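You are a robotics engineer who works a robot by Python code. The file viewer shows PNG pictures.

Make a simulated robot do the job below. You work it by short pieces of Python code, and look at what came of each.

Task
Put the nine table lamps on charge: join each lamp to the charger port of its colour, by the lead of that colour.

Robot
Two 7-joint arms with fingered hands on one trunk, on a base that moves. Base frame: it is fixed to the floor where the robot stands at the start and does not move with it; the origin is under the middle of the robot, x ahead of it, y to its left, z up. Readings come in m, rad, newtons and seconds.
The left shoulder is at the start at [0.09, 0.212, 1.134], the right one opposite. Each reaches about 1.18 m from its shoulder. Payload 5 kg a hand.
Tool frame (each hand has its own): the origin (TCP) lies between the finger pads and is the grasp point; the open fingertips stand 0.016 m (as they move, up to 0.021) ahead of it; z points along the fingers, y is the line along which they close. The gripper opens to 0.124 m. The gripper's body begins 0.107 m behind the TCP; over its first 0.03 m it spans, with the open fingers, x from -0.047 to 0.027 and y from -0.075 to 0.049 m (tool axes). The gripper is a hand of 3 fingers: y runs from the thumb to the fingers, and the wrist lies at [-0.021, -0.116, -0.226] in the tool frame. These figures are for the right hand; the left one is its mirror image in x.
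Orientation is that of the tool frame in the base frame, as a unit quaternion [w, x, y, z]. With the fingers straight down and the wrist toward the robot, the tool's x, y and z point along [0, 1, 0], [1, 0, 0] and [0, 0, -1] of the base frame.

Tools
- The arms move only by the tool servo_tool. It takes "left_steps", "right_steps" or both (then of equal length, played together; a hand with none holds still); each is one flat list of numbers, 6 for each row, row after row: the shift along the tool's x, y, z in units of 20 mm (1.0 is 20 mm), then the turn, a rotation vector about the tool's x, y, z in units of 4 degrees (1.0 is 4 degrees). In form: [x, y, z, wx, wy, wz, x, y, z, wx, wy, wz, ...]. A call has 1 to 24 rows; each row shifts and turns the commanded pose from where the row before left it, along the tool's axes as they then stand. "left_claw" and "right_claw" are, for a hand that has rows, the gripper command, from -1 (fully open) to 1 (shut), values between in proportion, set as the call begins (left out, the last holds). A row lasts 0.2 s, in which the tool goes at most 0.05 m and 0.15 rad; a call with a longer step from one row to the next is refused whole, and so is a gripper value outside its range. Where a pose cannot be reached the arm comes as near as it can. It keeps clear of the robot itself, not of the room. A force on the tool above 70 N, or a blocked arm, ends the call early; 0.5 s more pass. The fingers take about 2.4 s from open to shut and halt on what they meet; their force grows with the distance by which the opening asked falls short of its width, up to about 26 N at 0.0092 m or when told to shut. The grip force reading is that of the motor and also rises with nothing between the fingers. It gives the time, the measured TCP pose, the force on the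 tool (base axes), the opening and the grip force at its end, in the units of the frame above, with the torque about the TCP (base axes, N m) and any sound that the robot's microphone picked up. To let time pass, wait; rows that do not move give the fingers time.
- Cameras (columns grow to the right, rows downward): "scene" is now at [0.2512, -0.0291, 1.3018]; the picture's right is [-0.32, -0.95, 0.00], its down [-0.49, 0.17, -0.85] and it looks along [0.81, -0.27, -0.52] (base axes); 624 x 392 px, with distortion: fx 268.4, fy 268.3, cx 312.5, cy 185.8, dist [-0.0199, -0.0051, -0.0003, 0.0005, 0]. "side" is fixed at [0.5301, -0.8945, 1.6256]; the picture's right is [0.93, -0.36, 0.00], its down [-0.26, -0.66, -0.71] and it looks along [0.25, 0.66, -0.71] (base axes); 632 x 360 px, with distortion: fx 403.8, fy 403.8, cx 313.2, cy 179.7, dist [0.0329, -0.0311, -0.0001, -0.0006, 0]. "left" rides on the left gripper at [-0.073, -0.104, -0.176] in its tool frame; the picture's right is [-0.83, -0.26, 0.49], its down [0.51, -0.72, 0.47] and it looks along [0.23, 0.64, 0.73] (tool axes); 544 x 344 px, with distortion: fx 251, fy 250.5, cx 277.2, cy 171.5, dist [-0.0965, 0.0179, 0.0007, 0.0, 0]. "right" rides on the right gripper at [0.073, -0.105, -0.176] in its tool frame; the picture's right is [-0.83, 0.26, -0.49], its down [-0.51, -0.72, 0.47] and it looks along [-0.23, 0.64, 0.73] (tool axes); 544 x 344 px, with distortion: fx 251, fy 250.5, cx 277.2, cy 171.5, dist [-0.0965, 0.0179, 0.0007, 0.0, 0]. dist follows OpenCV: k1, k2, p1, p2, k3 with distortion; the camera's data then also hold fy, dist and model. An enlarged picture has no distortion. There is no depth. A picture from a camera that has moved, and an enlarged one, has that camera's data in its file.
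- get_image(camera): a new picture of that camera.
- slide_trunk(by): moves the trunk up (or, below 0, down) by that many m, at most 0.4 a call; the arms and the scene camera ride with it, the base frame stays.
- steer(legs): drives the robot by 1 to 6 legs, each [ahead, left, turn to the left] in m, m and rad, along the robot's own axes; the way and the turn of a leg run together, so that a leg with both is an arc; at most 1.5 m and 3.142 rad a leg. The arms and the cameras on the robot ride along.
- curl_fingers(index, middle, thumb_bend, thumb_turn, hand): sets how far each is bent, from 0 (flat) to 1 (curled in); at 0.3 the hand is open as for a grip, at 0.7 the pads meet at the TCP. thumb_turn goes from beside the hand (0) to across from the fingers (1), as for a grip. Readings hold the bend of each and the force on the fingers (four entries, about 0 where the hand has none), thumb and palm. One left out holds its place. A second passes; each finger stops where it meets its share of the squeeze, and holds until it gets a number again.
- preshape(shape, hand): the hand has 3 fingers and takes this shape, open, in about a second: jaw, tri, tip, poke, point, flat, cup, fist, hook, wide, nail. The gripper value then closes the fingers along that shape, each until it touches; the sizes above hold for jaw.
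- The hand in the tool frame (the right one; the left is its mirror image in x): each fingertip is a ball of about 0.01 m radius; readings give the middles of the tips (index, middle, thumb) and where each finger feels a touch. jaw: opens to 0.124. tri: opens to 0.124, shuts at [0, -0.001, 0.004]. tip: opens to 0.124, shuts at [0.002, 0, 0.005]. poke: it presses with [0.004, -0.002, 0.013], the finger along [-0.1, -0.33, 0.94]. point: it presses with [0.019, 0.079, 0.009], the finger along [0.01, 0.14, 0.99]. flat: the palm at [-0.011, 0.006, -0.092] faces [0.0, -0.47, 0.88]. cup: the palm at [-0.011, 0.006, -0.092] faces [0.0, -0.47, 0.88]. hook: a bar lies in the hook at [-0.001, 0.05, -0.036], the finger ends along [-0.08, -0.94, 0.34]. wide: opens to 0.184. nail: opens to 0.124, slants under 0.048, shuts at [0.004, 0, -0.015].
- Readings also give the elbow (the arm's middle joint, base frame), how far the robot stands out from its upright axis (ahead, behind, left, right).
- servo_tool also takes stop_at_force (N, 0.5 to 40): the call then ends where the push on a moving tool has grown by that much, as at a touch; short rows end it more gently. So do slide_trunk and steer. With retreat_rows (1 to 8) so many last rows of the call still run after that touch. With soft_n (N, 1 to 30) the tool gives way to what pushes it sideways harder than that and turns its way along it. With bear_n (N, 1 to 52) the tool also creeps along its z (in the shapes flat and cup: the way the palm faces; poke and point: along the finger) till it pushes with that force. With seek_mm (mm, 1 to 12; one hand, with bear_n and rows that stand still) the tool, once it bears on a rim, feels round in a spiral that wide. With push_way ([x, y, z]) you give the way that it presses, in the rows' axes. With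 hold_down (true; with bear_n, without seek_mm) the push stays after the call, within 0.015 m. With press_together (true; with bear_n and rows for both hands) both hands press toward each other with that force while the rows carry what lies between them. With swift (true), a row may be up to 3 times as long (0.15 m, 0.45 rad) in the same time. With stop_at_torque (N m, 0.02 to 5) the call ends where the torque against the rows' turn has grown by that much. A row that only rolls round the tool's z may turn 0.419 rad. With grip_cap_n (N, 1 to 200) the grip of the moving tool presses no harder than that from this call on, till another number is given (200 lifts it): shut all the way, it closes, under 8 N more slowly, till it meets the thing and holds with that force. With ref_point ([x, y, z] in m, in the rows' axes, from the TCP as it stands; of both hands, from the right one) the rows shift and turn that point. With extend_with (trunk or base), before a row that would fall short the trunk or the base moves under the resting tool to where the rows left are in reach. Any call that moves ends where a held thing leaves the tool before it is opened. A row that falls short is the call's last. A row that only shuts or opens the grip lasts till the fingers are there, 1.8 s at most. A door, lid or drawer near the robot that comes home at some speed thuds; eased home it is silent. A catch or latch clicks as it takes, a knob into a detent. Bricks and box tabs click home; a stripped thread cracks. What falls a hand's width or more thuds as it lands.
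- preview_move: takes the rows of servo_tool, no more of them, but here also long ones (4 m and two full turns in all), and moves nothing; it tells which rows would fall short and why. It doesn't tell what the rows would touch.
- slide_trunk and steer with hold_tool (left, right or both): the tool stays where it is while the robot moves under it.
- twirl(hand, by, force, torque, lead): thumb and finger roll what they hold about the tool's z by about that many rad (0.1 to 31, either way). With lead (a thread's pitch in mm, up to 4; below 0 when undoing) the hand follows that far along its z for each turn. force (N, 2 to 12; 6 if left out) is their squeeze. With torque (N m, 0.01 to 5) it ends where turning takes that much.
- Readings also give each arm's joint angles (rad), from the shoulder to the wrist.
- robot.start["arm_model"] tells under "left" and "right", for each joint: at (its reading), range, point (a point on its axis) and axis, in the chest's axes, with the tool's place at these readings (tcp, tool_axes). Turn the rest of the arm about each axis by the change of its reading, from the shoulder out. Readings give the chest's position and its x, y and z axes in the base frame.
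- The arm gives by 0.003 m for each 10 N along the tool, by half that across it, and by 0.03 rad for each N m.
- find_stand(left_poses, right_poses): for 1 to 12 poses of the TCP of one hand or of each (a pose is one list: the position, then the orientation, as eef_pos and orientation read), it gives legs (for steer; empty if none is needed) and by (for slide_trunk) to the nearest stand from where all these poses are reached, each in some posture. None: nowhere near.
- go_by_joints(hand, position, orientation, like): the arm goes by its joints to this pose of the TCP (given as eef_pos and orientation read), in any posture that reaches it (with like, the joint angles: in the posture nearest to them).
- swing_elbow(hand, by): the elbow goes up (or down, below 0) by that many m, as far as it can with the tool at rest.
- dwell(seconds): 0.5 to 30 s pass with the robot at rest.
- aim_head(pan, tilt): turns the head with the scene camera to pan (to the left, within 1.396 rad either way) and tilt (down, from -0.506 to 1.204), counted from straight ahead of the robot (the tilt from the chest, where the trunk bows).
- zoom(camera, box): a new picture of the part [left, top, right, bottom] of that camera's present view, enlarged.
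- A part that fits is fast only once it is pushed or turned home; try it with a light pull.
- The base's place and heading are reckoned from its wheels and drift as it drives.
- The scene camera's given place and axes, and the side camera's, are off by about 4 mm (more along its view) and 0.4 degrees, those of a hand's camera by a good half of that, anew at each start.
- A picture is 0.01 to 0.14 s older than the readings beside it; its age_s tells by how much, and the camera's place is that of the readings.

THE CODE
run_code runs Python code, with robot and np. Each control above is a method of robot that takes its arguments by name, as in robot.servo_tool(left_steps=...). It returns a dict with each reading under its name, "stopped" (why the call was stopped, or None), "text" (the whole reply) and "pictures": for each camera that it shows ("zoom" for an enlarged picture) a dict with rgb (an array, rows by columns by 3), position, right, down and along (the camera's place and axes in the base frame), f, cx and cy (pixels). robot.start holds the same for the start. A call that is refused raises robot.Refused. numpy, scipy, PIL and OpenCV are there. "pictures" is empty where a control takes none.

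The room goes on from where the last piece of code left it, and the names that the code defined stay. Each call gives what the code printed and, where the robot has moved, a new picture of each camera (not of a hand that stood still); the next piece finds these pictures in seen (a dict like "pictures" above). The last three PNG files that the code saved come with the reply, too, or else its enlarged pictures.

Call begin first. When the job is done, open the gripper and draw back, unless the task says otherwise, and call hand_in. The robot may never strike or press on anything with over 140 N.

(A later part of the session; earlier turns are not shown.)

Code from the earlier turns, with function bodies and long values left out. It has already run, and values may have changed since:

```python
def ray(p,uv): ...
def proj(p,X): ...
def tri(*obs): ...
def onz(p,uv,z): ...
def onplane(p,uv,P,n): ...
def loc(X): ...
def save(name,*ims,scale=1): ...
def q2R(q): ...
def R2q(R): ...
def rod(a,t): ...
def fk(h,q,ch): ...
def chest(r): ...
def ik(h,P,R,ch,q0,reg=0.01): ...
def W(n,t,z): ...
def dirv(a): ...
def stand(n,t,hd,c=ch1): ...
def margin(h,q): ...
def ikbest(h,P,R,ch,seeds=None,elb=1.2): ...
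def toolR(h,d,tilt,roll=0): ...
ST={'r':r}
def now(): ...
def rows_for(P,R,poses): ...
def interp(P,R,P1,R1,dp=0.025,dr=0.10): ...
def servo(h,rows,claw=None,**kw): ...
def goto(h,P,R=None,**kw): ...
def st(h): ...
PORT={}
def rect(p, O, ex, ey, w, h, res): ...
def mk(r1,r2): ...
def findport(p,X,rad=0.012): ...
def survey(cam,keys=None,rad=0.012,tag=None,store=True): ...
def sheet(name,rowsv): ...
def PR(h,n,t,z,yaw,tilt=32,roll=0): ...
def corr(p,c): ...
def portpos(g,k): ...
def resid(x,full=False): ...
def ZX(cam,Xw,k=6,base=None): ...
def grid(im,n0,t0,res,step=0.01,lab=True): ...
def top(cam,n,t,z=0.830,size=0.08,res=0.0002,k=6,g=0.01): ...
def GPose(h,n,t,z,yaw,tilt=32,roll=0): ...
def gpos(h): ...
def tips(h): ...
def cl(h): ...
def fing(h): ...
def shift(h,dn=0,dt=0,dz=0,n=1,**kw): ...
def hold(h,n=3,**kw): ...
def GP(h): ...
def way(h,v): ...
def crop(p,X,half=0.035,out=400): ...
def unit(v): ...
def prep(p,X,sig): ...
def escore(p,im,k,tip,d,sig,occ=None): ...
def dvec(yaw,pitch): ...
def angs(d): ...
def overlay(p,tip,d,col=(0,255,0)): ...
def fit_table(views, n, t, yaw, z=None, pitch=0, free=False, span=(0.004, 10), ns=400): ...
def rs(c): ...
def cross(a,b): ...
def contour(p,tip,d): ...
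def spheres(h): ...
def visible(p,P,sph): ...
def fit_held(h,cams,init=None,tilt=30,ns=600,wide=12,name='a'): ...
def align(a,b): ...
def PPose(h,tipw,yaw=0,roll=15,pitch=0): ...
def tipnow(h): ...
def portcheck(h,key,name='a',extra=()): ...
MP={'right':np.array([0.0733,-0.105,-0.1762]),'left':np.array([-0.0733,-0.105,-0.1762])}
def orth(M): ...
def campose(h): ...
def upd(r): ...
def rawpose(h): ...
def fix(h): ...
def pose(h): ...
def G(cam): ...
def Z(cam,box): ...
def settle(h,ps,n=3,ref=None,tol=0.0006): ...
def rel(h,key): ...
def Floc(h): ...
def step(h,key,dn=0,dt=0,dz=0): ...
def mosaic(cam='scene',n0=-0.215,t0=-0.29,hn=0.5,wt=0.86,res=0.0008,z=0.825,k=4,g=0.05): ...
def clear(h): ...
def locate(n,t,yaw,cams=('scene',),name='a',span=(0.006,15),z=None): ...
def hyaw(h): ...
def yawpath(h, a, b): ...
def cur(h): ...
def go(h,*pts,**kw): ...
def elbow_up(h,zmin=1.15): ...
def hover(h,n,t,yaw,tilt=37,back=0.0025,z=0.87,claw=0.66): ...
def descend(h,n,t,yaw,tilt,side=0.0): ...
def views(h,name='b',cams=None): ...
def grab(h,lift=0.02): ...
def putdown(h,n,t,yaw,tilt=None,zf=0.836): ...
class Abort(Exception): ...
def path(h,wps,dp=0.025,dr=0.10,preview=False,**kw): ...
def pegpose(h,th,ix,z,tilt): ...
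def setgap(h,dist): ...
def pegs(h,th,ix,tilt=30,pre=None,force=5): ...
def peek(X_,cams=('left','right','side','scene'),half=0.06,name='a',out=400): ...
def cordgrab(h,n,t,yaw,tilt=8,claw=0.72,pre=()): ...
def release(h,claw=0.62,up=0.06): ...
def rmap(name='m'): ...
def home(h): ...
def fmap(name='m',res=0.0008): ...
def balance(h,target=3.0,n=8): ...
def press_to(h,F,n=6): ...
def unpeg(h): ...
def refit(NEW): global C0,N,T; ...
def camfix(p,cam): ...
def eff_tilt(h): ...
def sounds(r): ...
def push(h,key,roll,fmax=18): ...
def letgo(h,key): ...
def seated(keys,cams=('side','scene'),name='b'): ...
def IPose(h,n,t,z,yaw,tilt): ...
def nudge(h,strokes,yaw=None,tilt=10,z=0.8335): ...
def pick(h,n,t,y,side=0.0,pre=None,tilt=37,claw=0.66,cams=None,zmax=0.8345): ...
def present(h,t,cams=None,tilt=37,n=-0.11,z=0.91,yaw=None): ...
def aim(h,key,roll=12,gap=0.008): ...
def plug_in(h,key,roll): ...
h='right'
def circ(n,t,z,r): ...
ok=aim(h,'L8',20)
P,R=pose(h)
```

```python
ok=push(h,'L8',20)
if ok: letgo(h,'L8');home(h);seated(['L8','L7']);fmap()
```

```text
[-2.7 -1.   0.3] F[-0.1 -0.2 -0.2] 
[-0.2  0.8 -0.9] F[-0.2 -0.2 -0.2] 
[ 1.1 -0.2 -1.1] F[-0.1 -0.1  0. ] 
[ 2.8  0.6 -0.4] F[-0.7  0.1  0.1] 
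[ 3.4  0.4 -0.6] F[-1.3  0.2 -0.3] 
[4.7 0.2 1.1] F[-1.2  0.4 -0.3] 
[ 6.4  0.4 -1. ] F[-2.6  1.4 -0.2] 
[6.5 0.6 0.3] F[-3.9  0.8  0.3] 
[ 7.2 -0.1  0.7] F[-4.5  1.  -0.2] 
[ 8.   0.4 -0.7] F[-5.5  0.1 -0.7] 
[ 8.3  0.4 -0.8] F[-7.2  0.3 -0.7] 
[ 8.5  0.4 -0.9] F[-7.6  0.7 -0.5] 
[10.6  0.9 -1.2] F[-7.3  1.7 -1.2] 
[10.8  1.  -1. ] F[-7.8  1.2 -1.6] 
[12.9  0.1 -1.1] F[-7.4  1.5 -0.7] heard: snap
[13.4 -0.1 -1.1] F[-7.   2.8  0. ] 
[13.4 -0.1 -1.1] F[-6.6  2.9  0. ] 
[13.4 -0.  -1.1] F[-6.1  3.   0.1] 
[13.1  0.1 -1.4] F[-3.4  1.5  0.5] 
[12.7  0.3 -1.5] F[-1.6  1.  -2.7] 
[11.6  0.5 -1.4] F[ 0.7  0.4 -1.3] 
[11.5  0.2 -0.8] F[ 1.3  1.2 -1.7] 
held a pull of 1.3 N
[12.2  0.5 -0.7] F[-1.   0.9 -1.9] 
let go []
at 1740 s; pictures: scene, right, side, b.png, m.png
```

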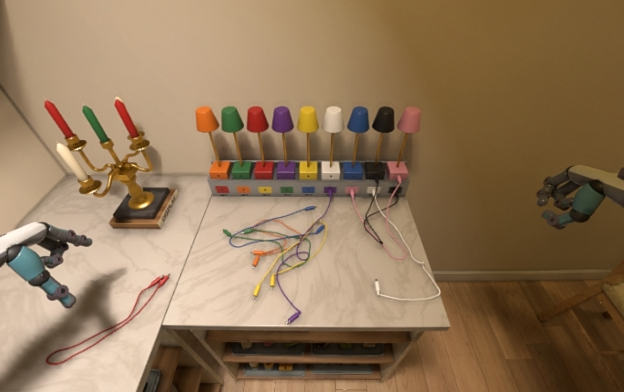

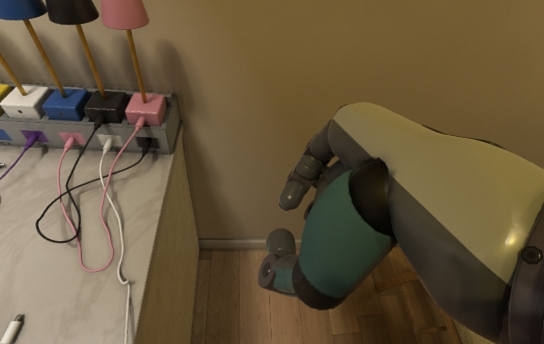

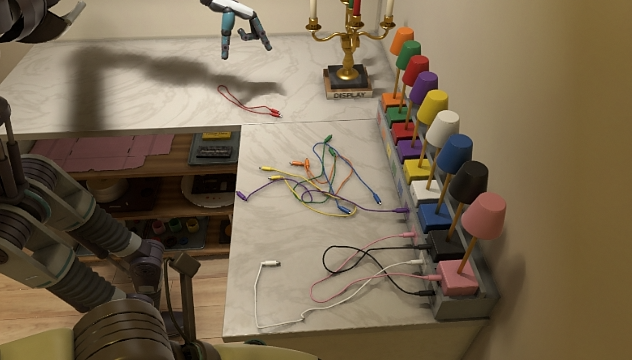

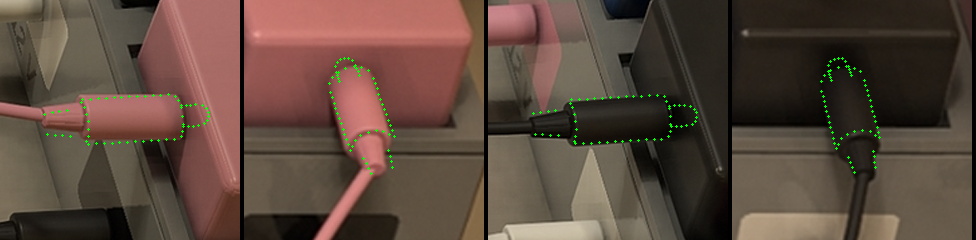

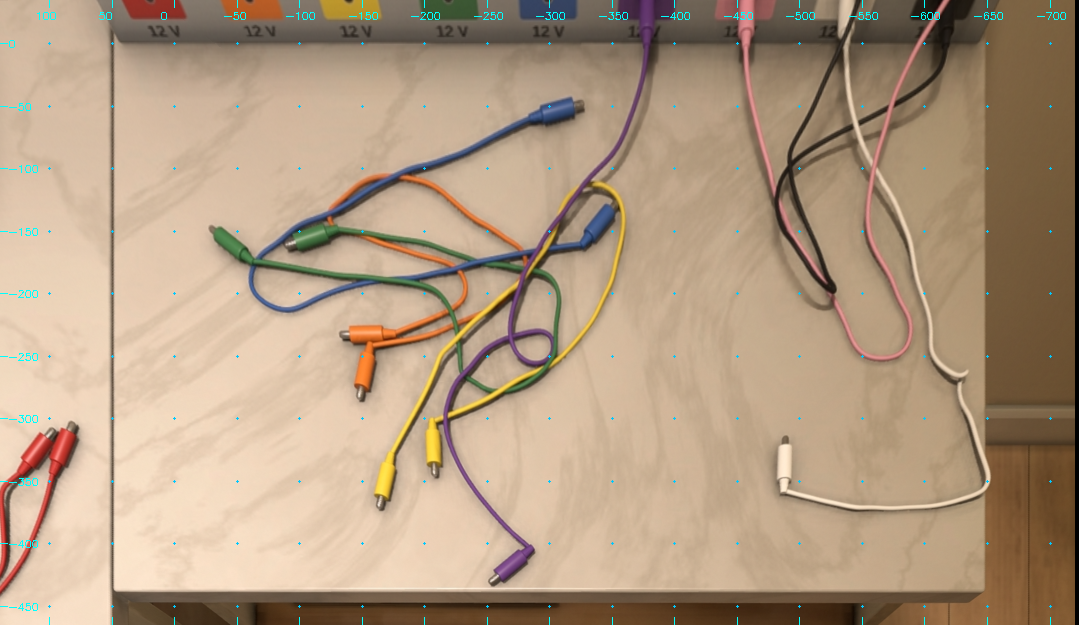

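```python
save('m',mosaic(n0=-0.21,t0=-0.20,hn=0.36,wt=0.40,res=0.00036,k=6))
save('a',mosaic('side',n0=-0.21,t0=-0.20,hn=0.36,wt=0.40,res=0.0004,k=6))
```

```text
at 1743 s; pictures: m.png, a.png
```

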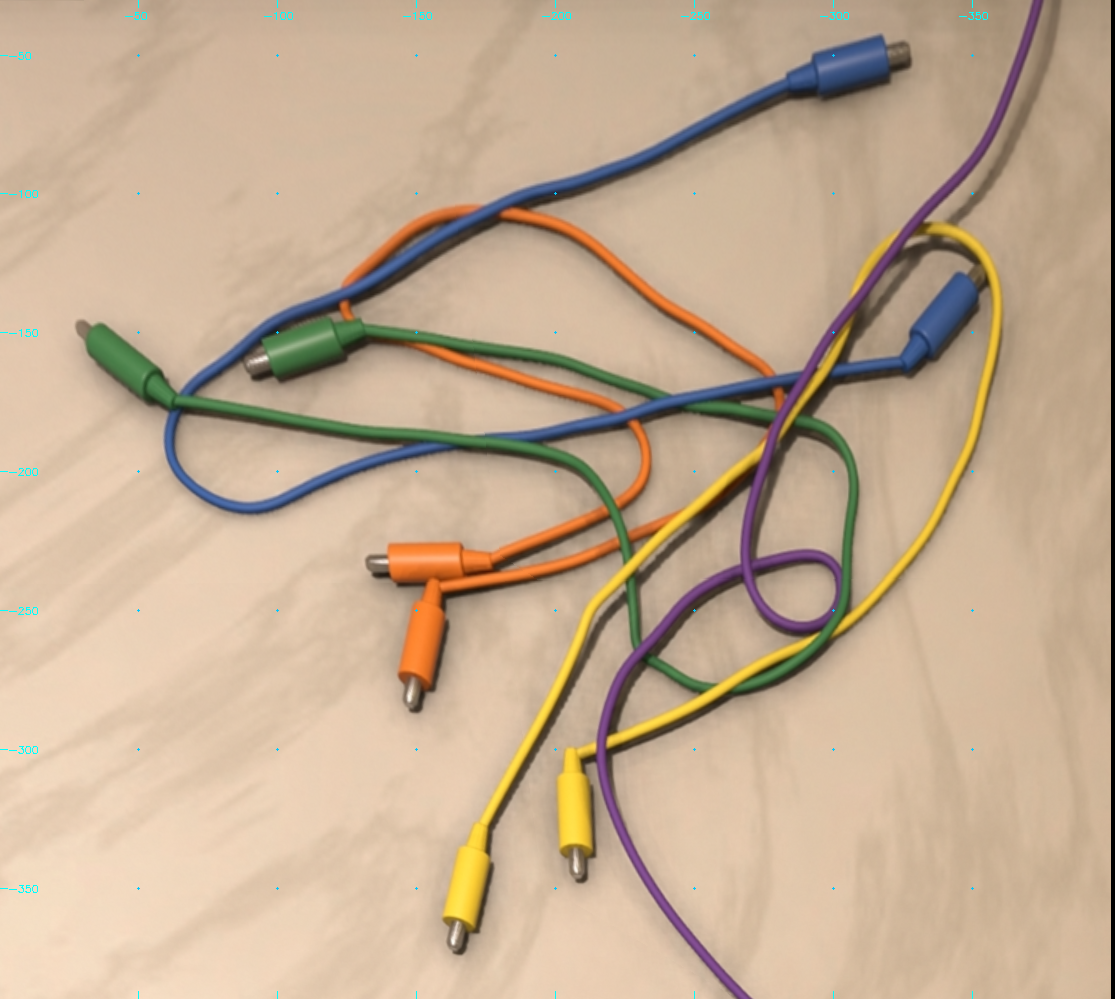

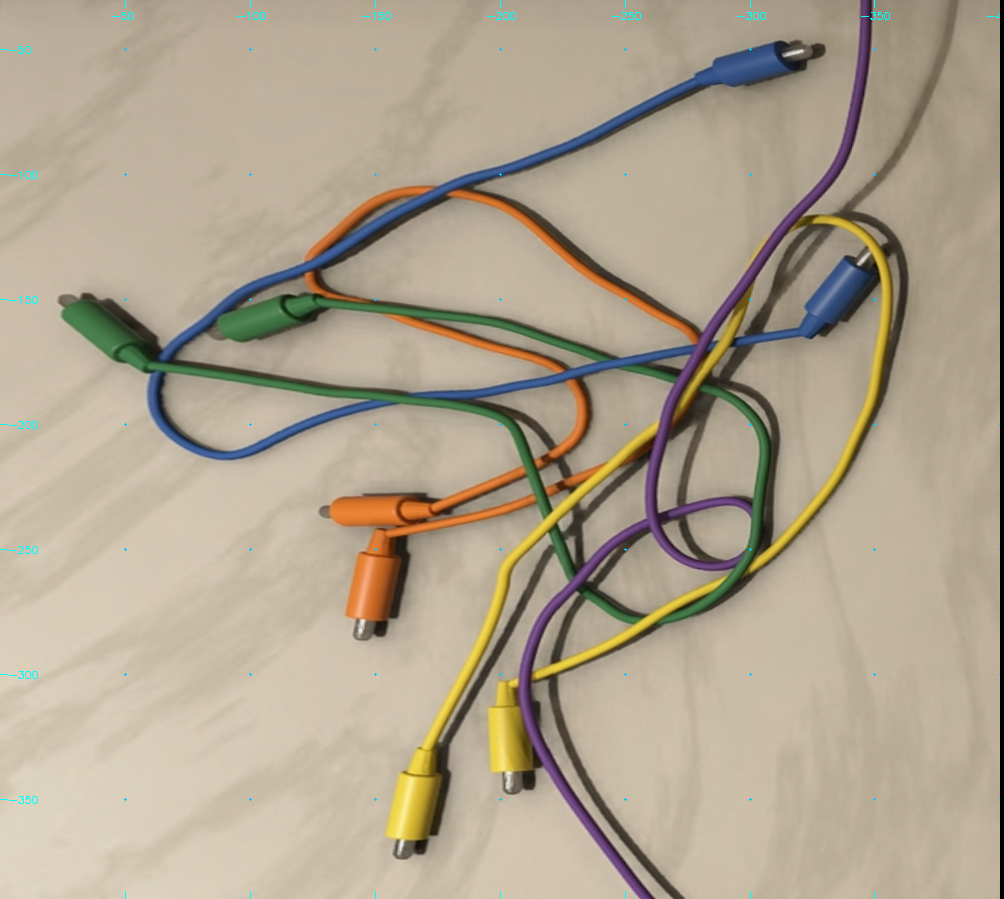

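```python
cordgrab(h,-0.368,-0.2495,40,tilt=5,pre=[(-0.28,-0.55,1.0,60,10,0),(-0.30,-0.30,0.96,45,5,0)])
go(h,(-0.35,-0.22,0.92,45),(-0.31,-0.21,1.04,50),dp=0.01,stop_at_force=3);hold(h,2);print(Floc(h))
peek(W(-0.24,-0.28,0.87),cams=('side','scene'),half=0.14,out=520,name='b');
```

```text
STOPPED stopped in row 18 (right hand): the force on the tool changed by as much as was asked; the commanded pose now lies on the row's line, as far along as 
down at [-0.3685 -0.2515  0.8308]
tips [0.0052, 0.0185, -0.014] [0.0025, -0.0199, -0.0173] ff [1.3, 0.0, 0.1, 0.0, 0.0, 0.0] touch [[0.0076, 0.0137, -0.0041], None, None] open 0.0172 grip 0.1 F [0.06, -0.28, 2.26]
[ 0.4 -0.   0.2]
at 1778 s; pictures: scene, right, side, a.png, b.png
```

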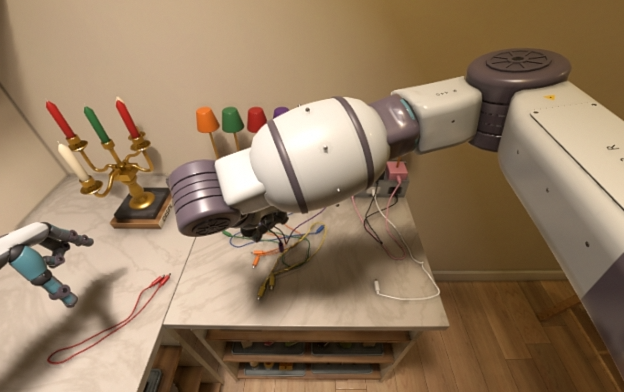

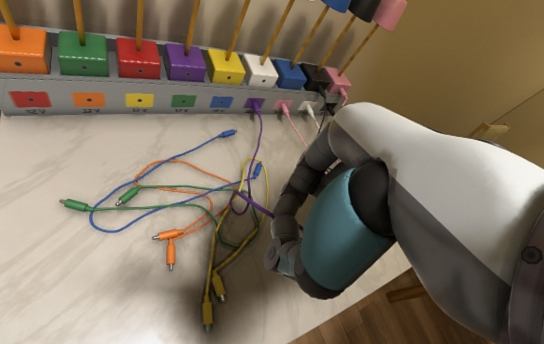

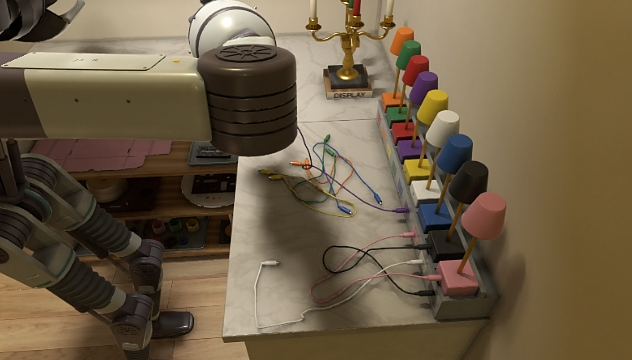

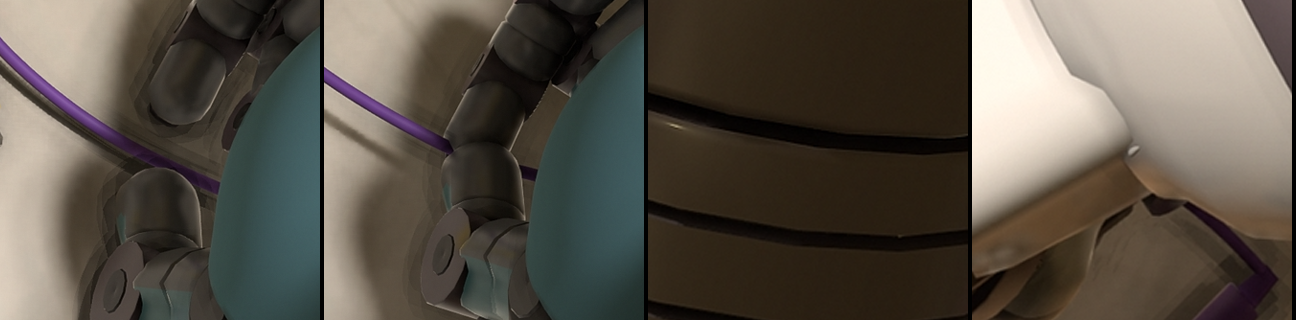

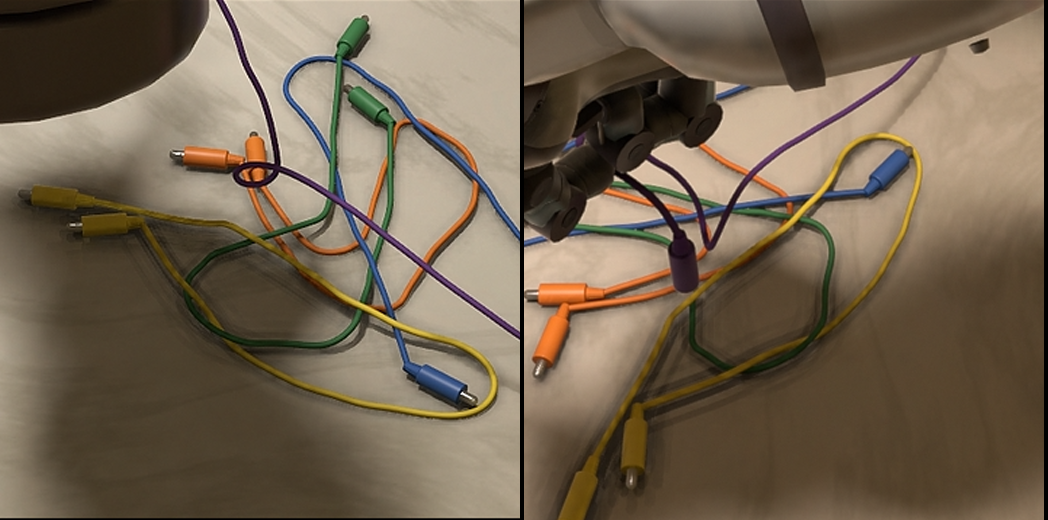

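```python
go(h,(-0.30,-0.36,1.04,55),(-0.31,-0.48,1.0,65),dp=0.01,stop_at_force=3);hold(h,2)
peek(W(-0.22,-0.42,0.87),cams=('side','scene'),half=0.16,out=520,name='b');st(h)
```

```text
right tcp [-0.3081 -0.4822  0.9827] q [ 1.96  0.89 -2.1   2.41  0.67 -1.47  2.15] elb [-0.47 -0.88  1.37] F [0.3, 0.6, 0.4] open 0.0003 ff 25.8 chest z 1.3471
at 1793 s; pictures: scene, right, side, b.png
```

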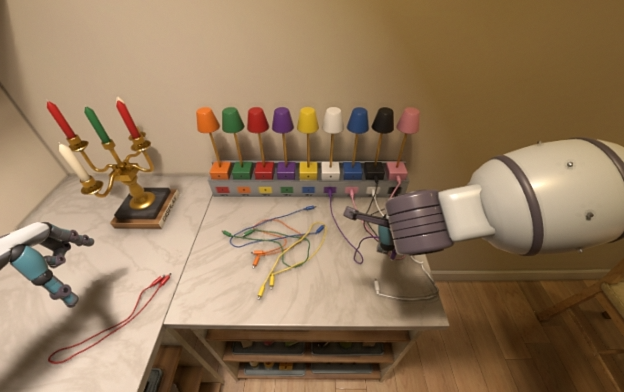

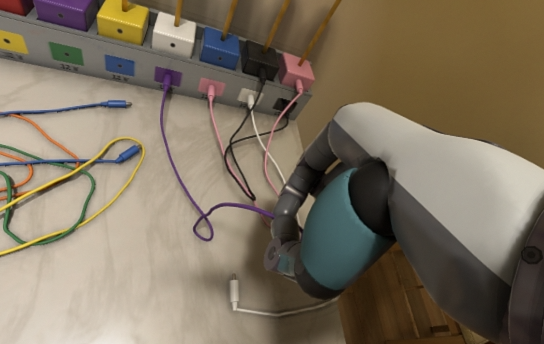

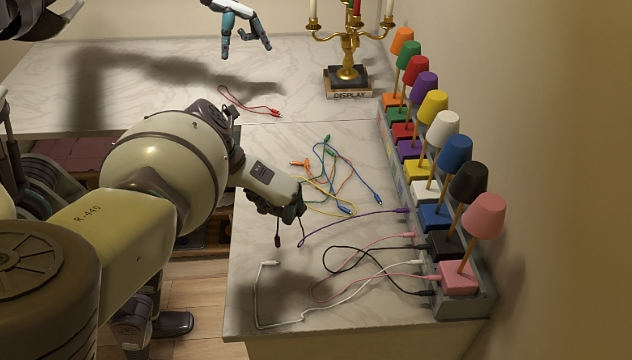

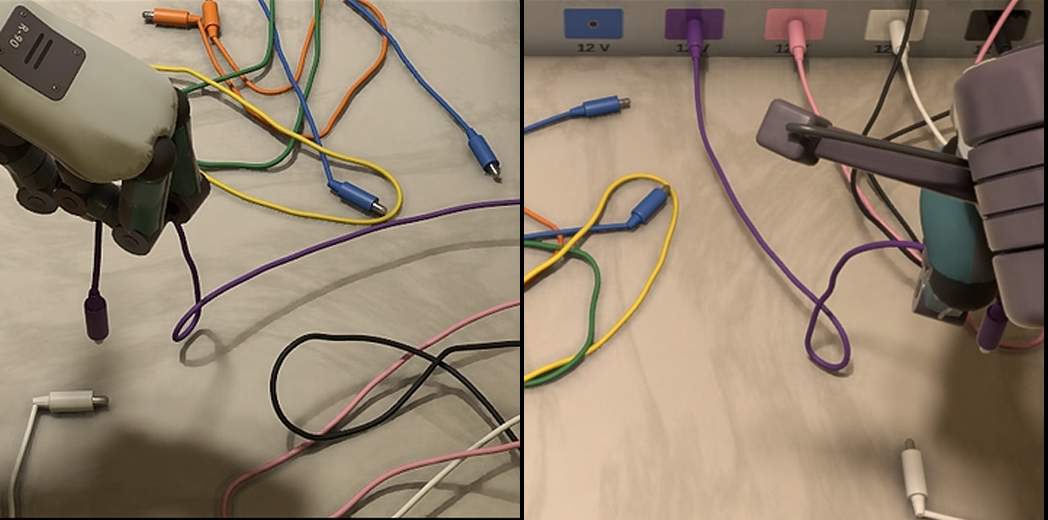

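```python
go(h,(-0.34,-0.40,0.95,60),(-0.345,-0.385,0.90,60),(-0.325,-0.34,0.845,60),dp=0.007);hold(h,1)
release(h);go(h,(-0.28,-0.45,0.97,70,15,0));home(h);fmap();st(h)
```

```text
right tcp [-0.2882 -0.8194  1.0678] q [ 2.11  1.77 -1.96  2.13  1.18 -0.81  0.98] elb [-0.85 -1.01  1.31] F [0.3, -0.7, 0.6] open 0.0256 ff 0.1 chest z 1.3438
at 1812 s; pictures: scene, right, side, m.png
```

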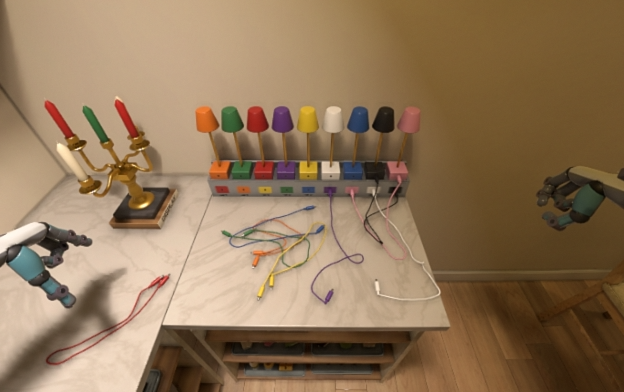

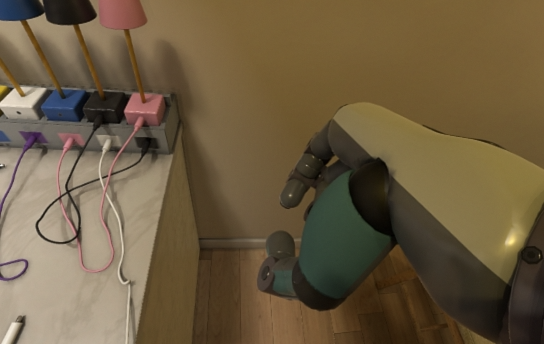

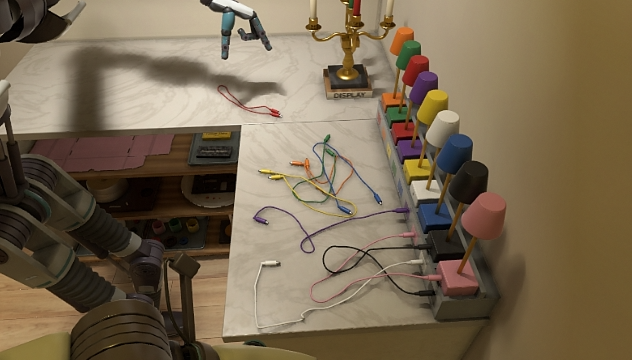

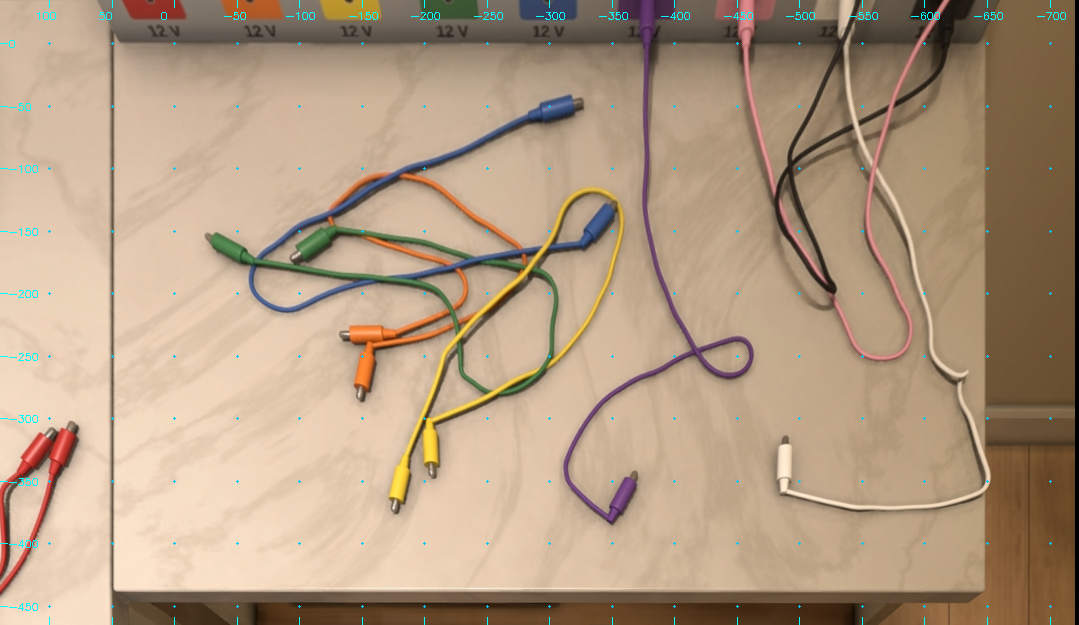

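```python
if ST['r']['right_elbow'][2]>1.25: upd(robot.swing_elbow(hand='right',by=-0.1))
cordgrab(h,-0.195,-0.3435,158,tilt=5,pre=[(-0.28,-0.55,1.0,110,10,0),(-0.22,-0.40,0.97,150,5,0)])
go(h,(-0.175,-0.355,0.90,155),(-0.17,-0.35,0.97,150),dp=0.006,stop_at_force=3);hold(h,2);print(Floc(h))
peek(W(-0.24,-0.28,0.86),cams=('side','scene','right'),half=0.13,out=440,name='b');
```

```text
STOPPED stopped in row 17 (right hand): the force on the tool changed by as much as was asked; the commanded pose now lies on the row's line, as far along as 
down at [-0.1963 -0.3443  0.8304]
tips [0.0045, 0.0185, -0.0139] [0.0022, -0.0199, -0.016] ff [0.3, 0.0, 0.1, 0.0, 0.2, 0.0] touch None open 0.0174 grip 0.0 F [-0.25, 0.15, 0.25]
[0.2 0.1 0.1]
at 1845 s; pictures: scene, right, side, a.png, b.png
```

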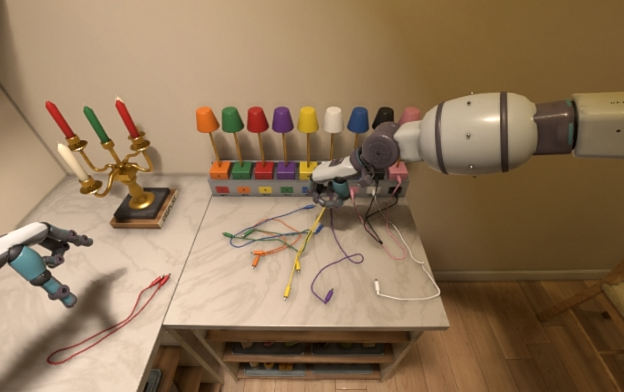

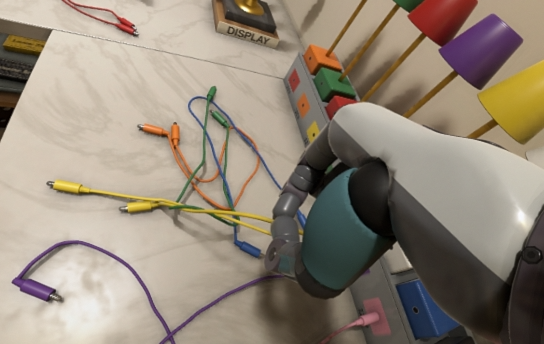

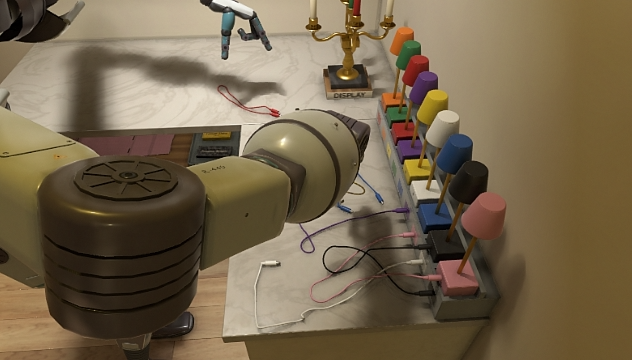

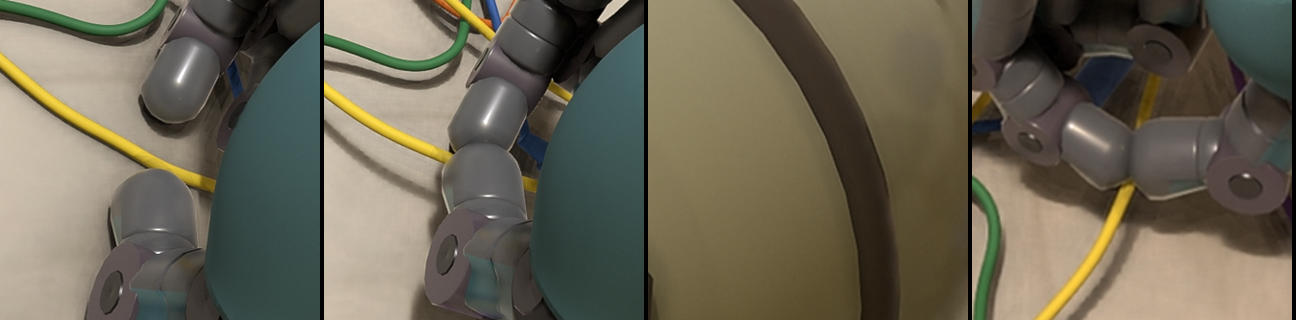

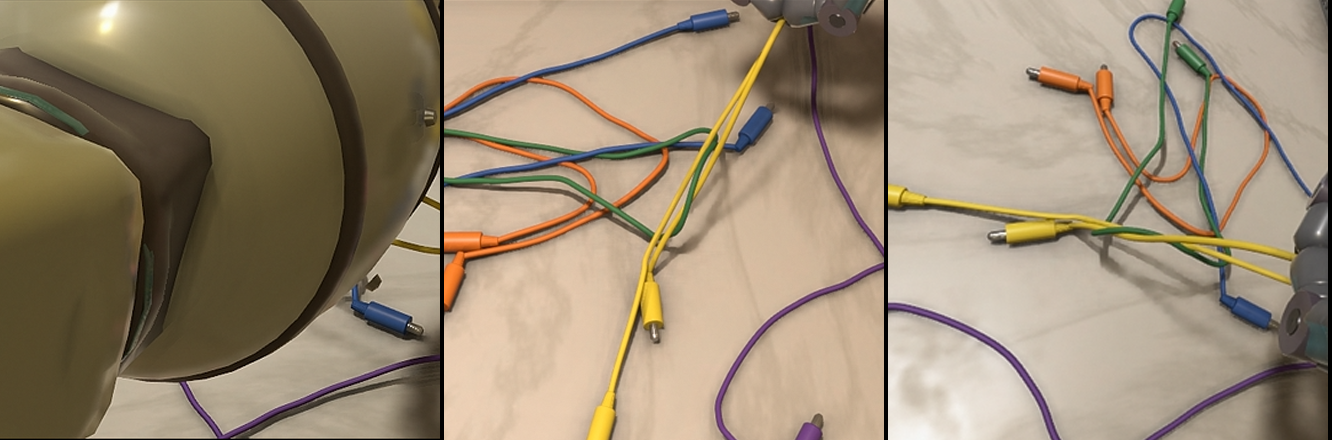

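```python
go(h,(-0.19,-0.38,1.05,145),dp=0.005,stop_at_force=3);hold(h,2);print(Floc(h))
peek(W(-0.24,-0.30,0.88),cams=('scene','right','left'),half=0.13,out=440,name='b');
```

```text
[ 0.   0.1 -0. ]
at 1853 s; pictures: scene, right, side, b.png
```

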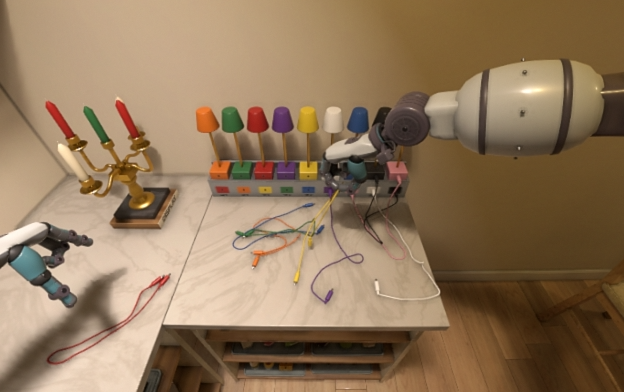

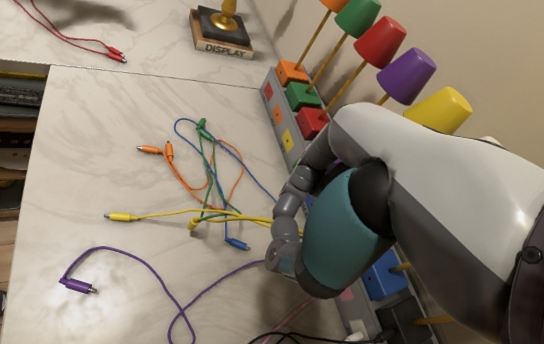

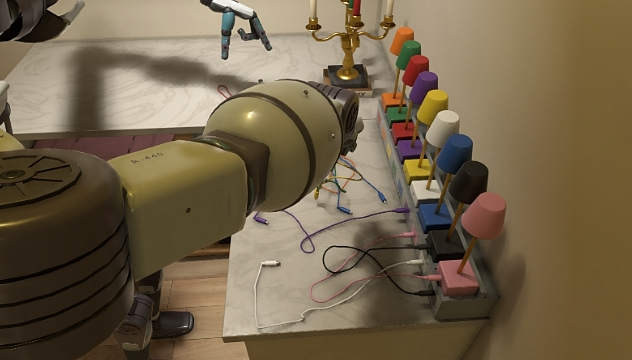

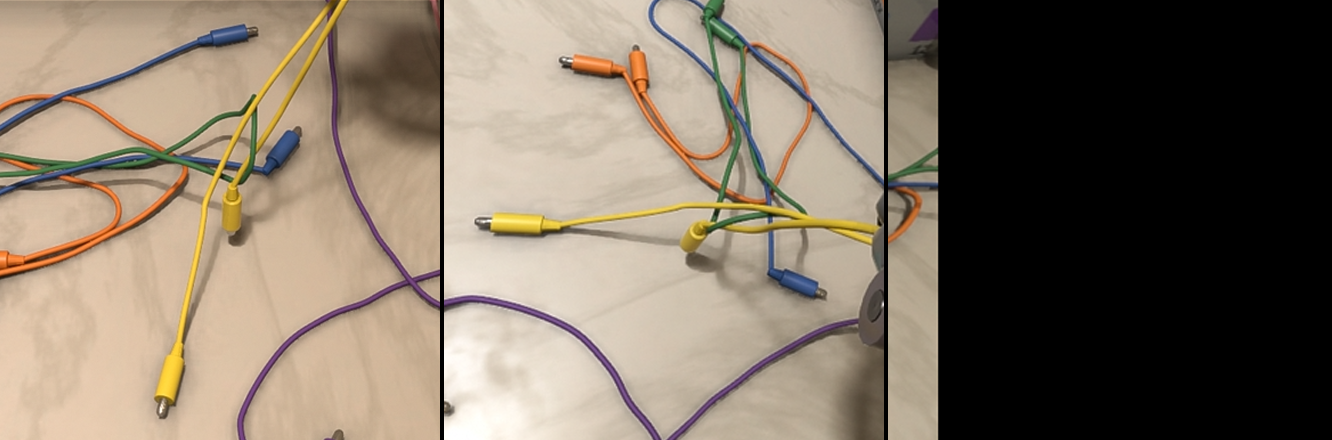

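```python
save('m',mosaic(n0=-0.19,t0=-0.20,hn=0.30,wt=0.40,res=0.00045,k=6))
save('a',mosaic('right',n0=-0.19,t0=-0.20,hn=0.30,wt=0.40,res=0.00045,k=4))
P,R=pose('right');print(loc(P+R@MP['right']),loc(G('scene')['position']))
st('left')
```

```text
[-0.2937 -0.4356  1.2155] [-0.6789 -0.3164  1.5086]
left tcp [-0.4     0.1685  1.0155] q [ 1.75  1.94 -1.82  2.32  1.01 -0.64  1.08] elb [-0.95  0.35  1.34] F [0.5, 0.0, -0.1] open 0.1159 ff 0.0 chest z 1.3442
at 1856 s; pictures: m.png, a.png
```

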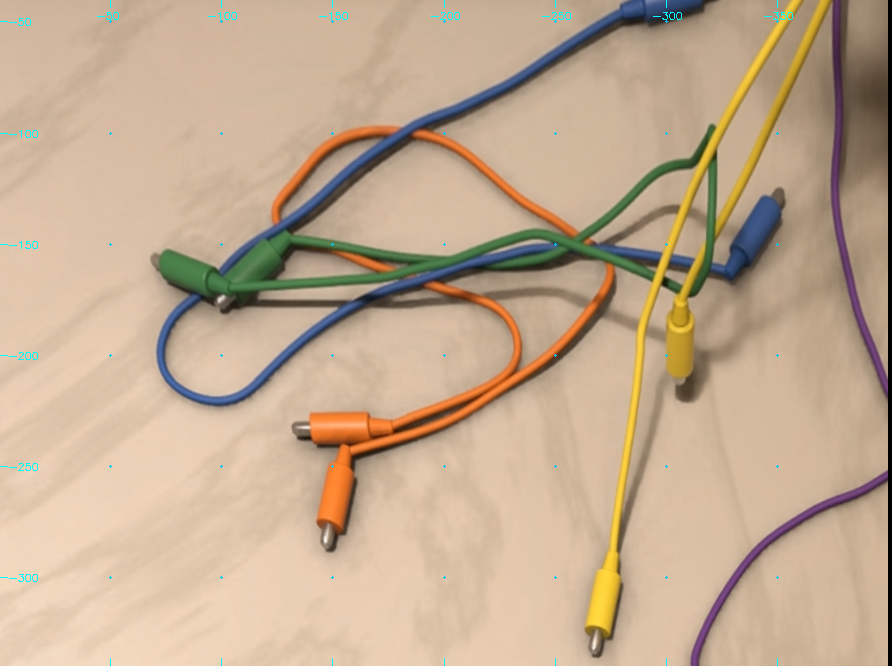

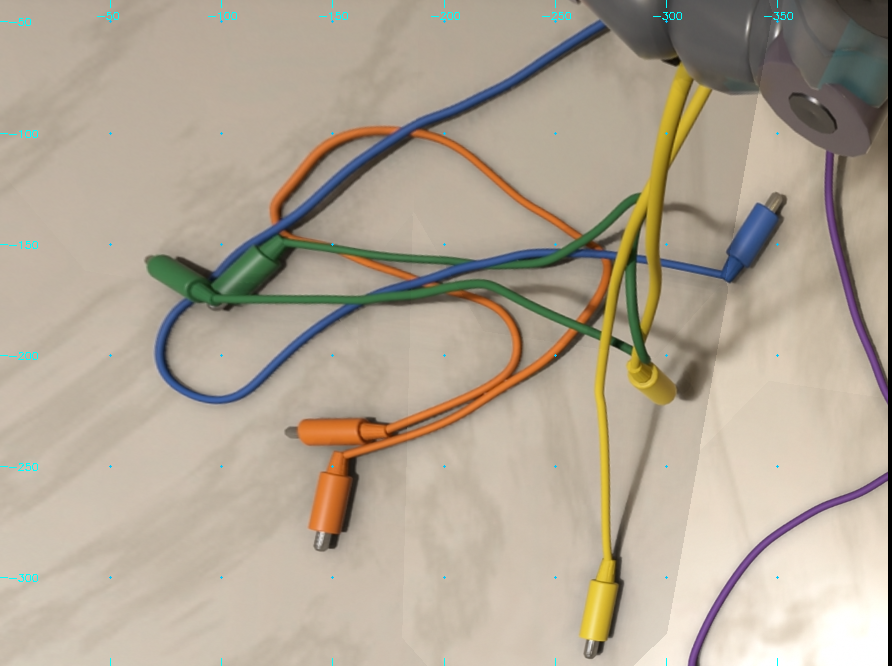

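```python
hl='left'
cordgrab(hl,-0.165,-0.20,-95,tilt=22,claw=0.66,pre=[(-0.33,0.0,0.98,-85,20,0),(-0.22,-0.15,0.95,-95,22,0)])
shift(hl,dz=0.838-gpos(hl)[2],n=4);st(hl);print(cl(hl))
peek(W(-0.2,-0.28,0.86),cams=('scene','right','left'),half=0.10,out=440,name='b');
```

```text
STOPPED stopped in row 15 (left hand): the force on the tool changed by as much as was asked; the commanded pose now lies on the row's line, as far along as t
down at [-0.167  -0.2     0.8332]
tips [-0.0048, 0.0202, -0.0146] [-0.003, -0.0205, -0.0169] ff [0.1, 0.0, 0.1, 0.0, 0.0, 0.0] touch None open 0.0215 grip 0.0 F [0.62, 0.45, 2.42]
left tcp [-0.1624 -0.2037  0.824 ] q [ 1.52  0.87 -1.84  1.83  0.53 -0.57  1.58] elb [-0.49  0.24  1.23] F [0.2, -0.2, 0.0] open 0.0 ff 25.7 chest z 1.3441
{'table': 0.111, 'lamps': 0.19, 'candles': 0.145, 'shelf': 0.261}
at 1883 s; pictures: scene, left, side, a.png, b.png
```

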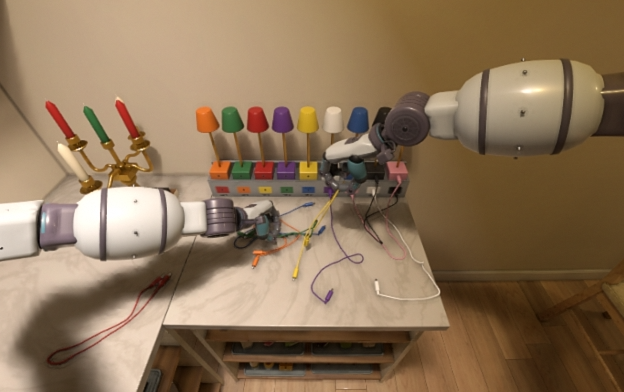

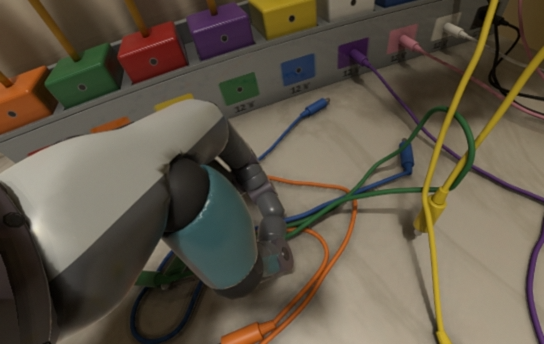

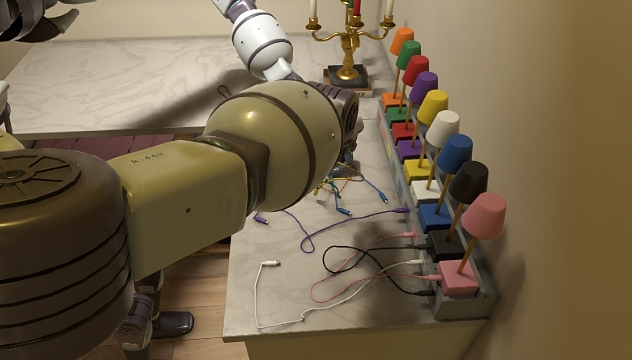

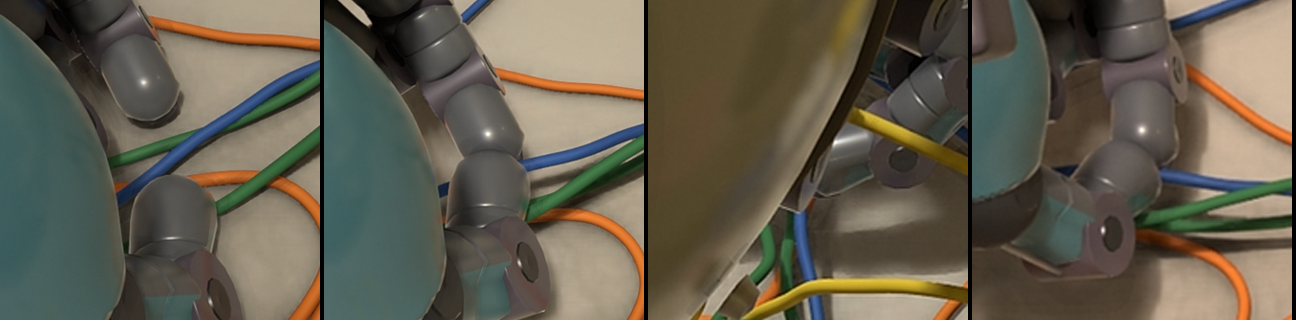

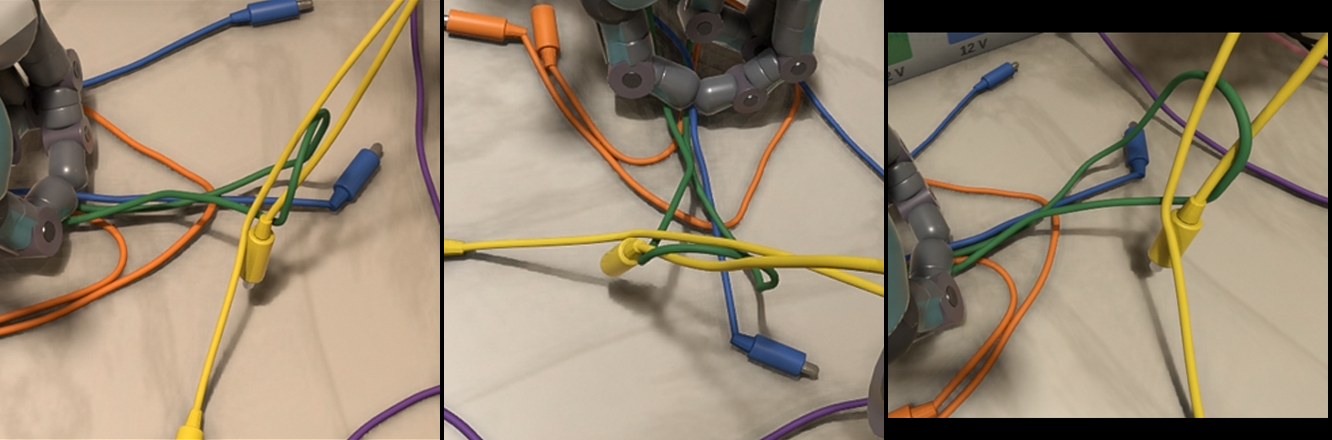

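```python
shift(hl,dz=-0.008,n=8,stop_at_force=5);hold(hl,2);print(Floc(hl))
go(h,(-0.19,-0.43,1.08,140),dp=0.005,stop_at_force=3);hold(h,2);print(Floc(h))
peek(W(-0.2,-0.31,0.88),cams=('scene','right','left'),half=0.11,out=440,name='b');
```

```text
STOPPED stopped in row 7 (left hand): the force on the tool changed by as much as was asked; the commanded pose now lies on the row's line, as far along as th
[-0.2 -0.1  2. ]
[ 0.1  0.3 -0.1]
at 1890 s; pictures: scene, right, left, side, b.png
```

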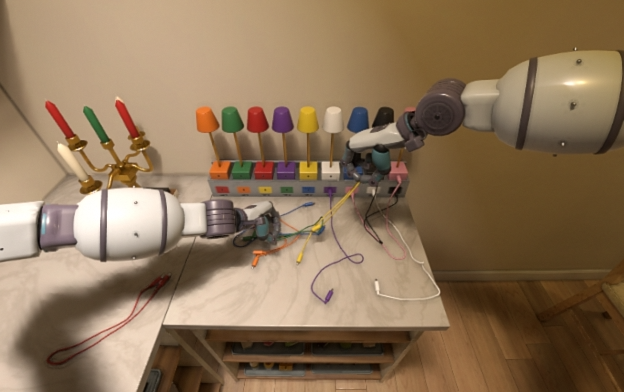

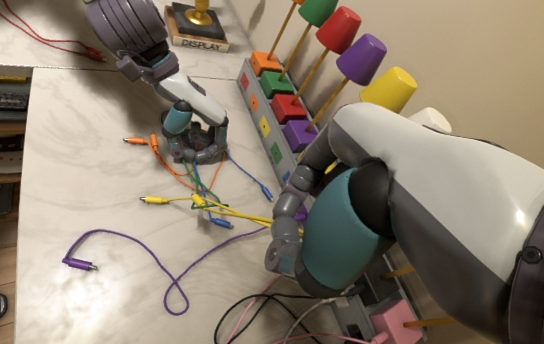

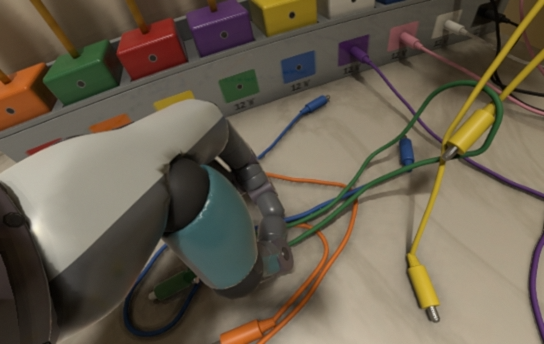

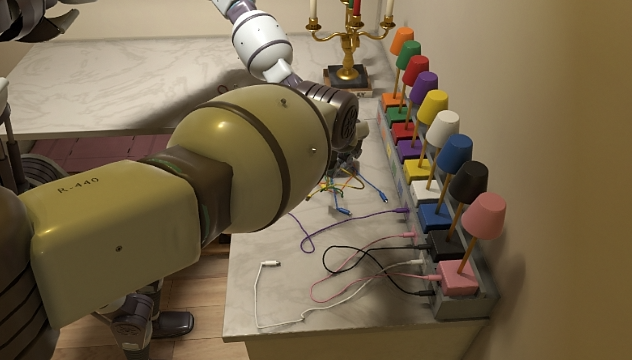

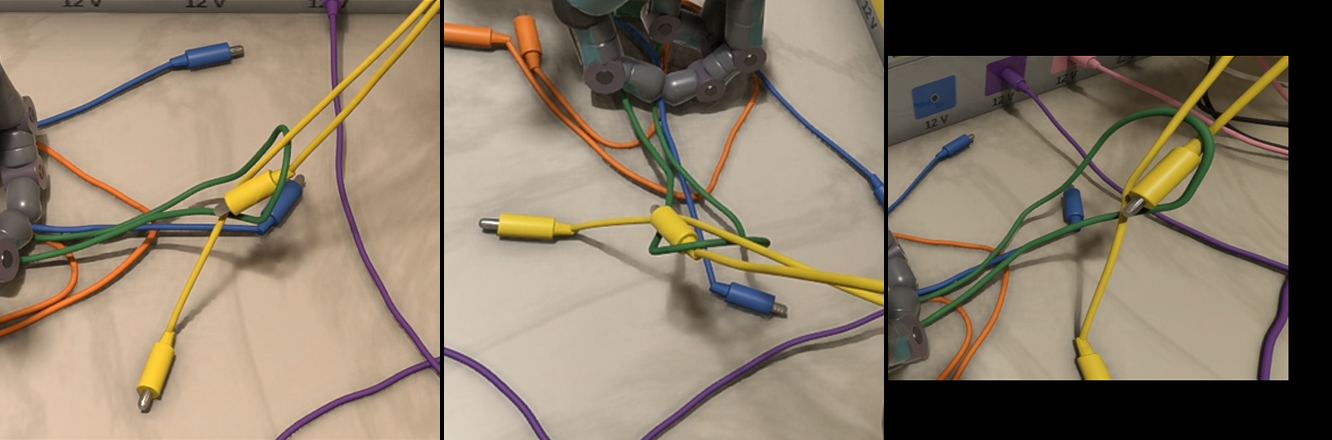

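```python
peek(W(-0.205,-0.315,0.895),cams=('scene','right','left'),half=0.055,out=440,name='b');
```

```text
at 1890 s; pictures: b.png
```

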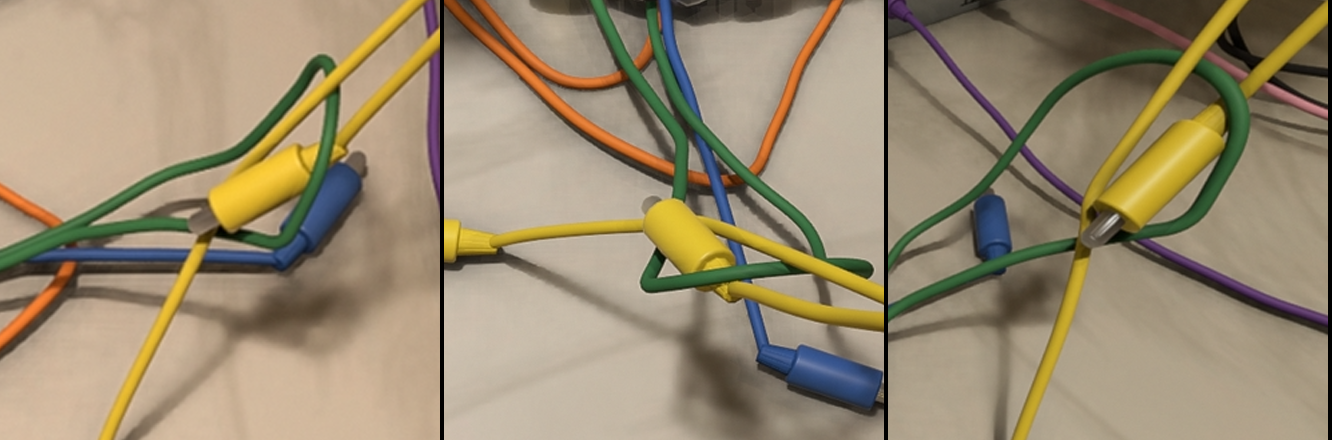

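```python
go(h,(-0.19,-0.475,1.09,135),dp=0.004,stop_at_force=3);hold(h,3);print(Floc(h))
peek(W(-0.205,-0.33,0.89),cams=('scene','right','left'),half=0.09,out=440,name='b');
```

```text
[ 0.3  0.3 -0.4]
at 1893 s; pictures: scene, right, side, b.png
```

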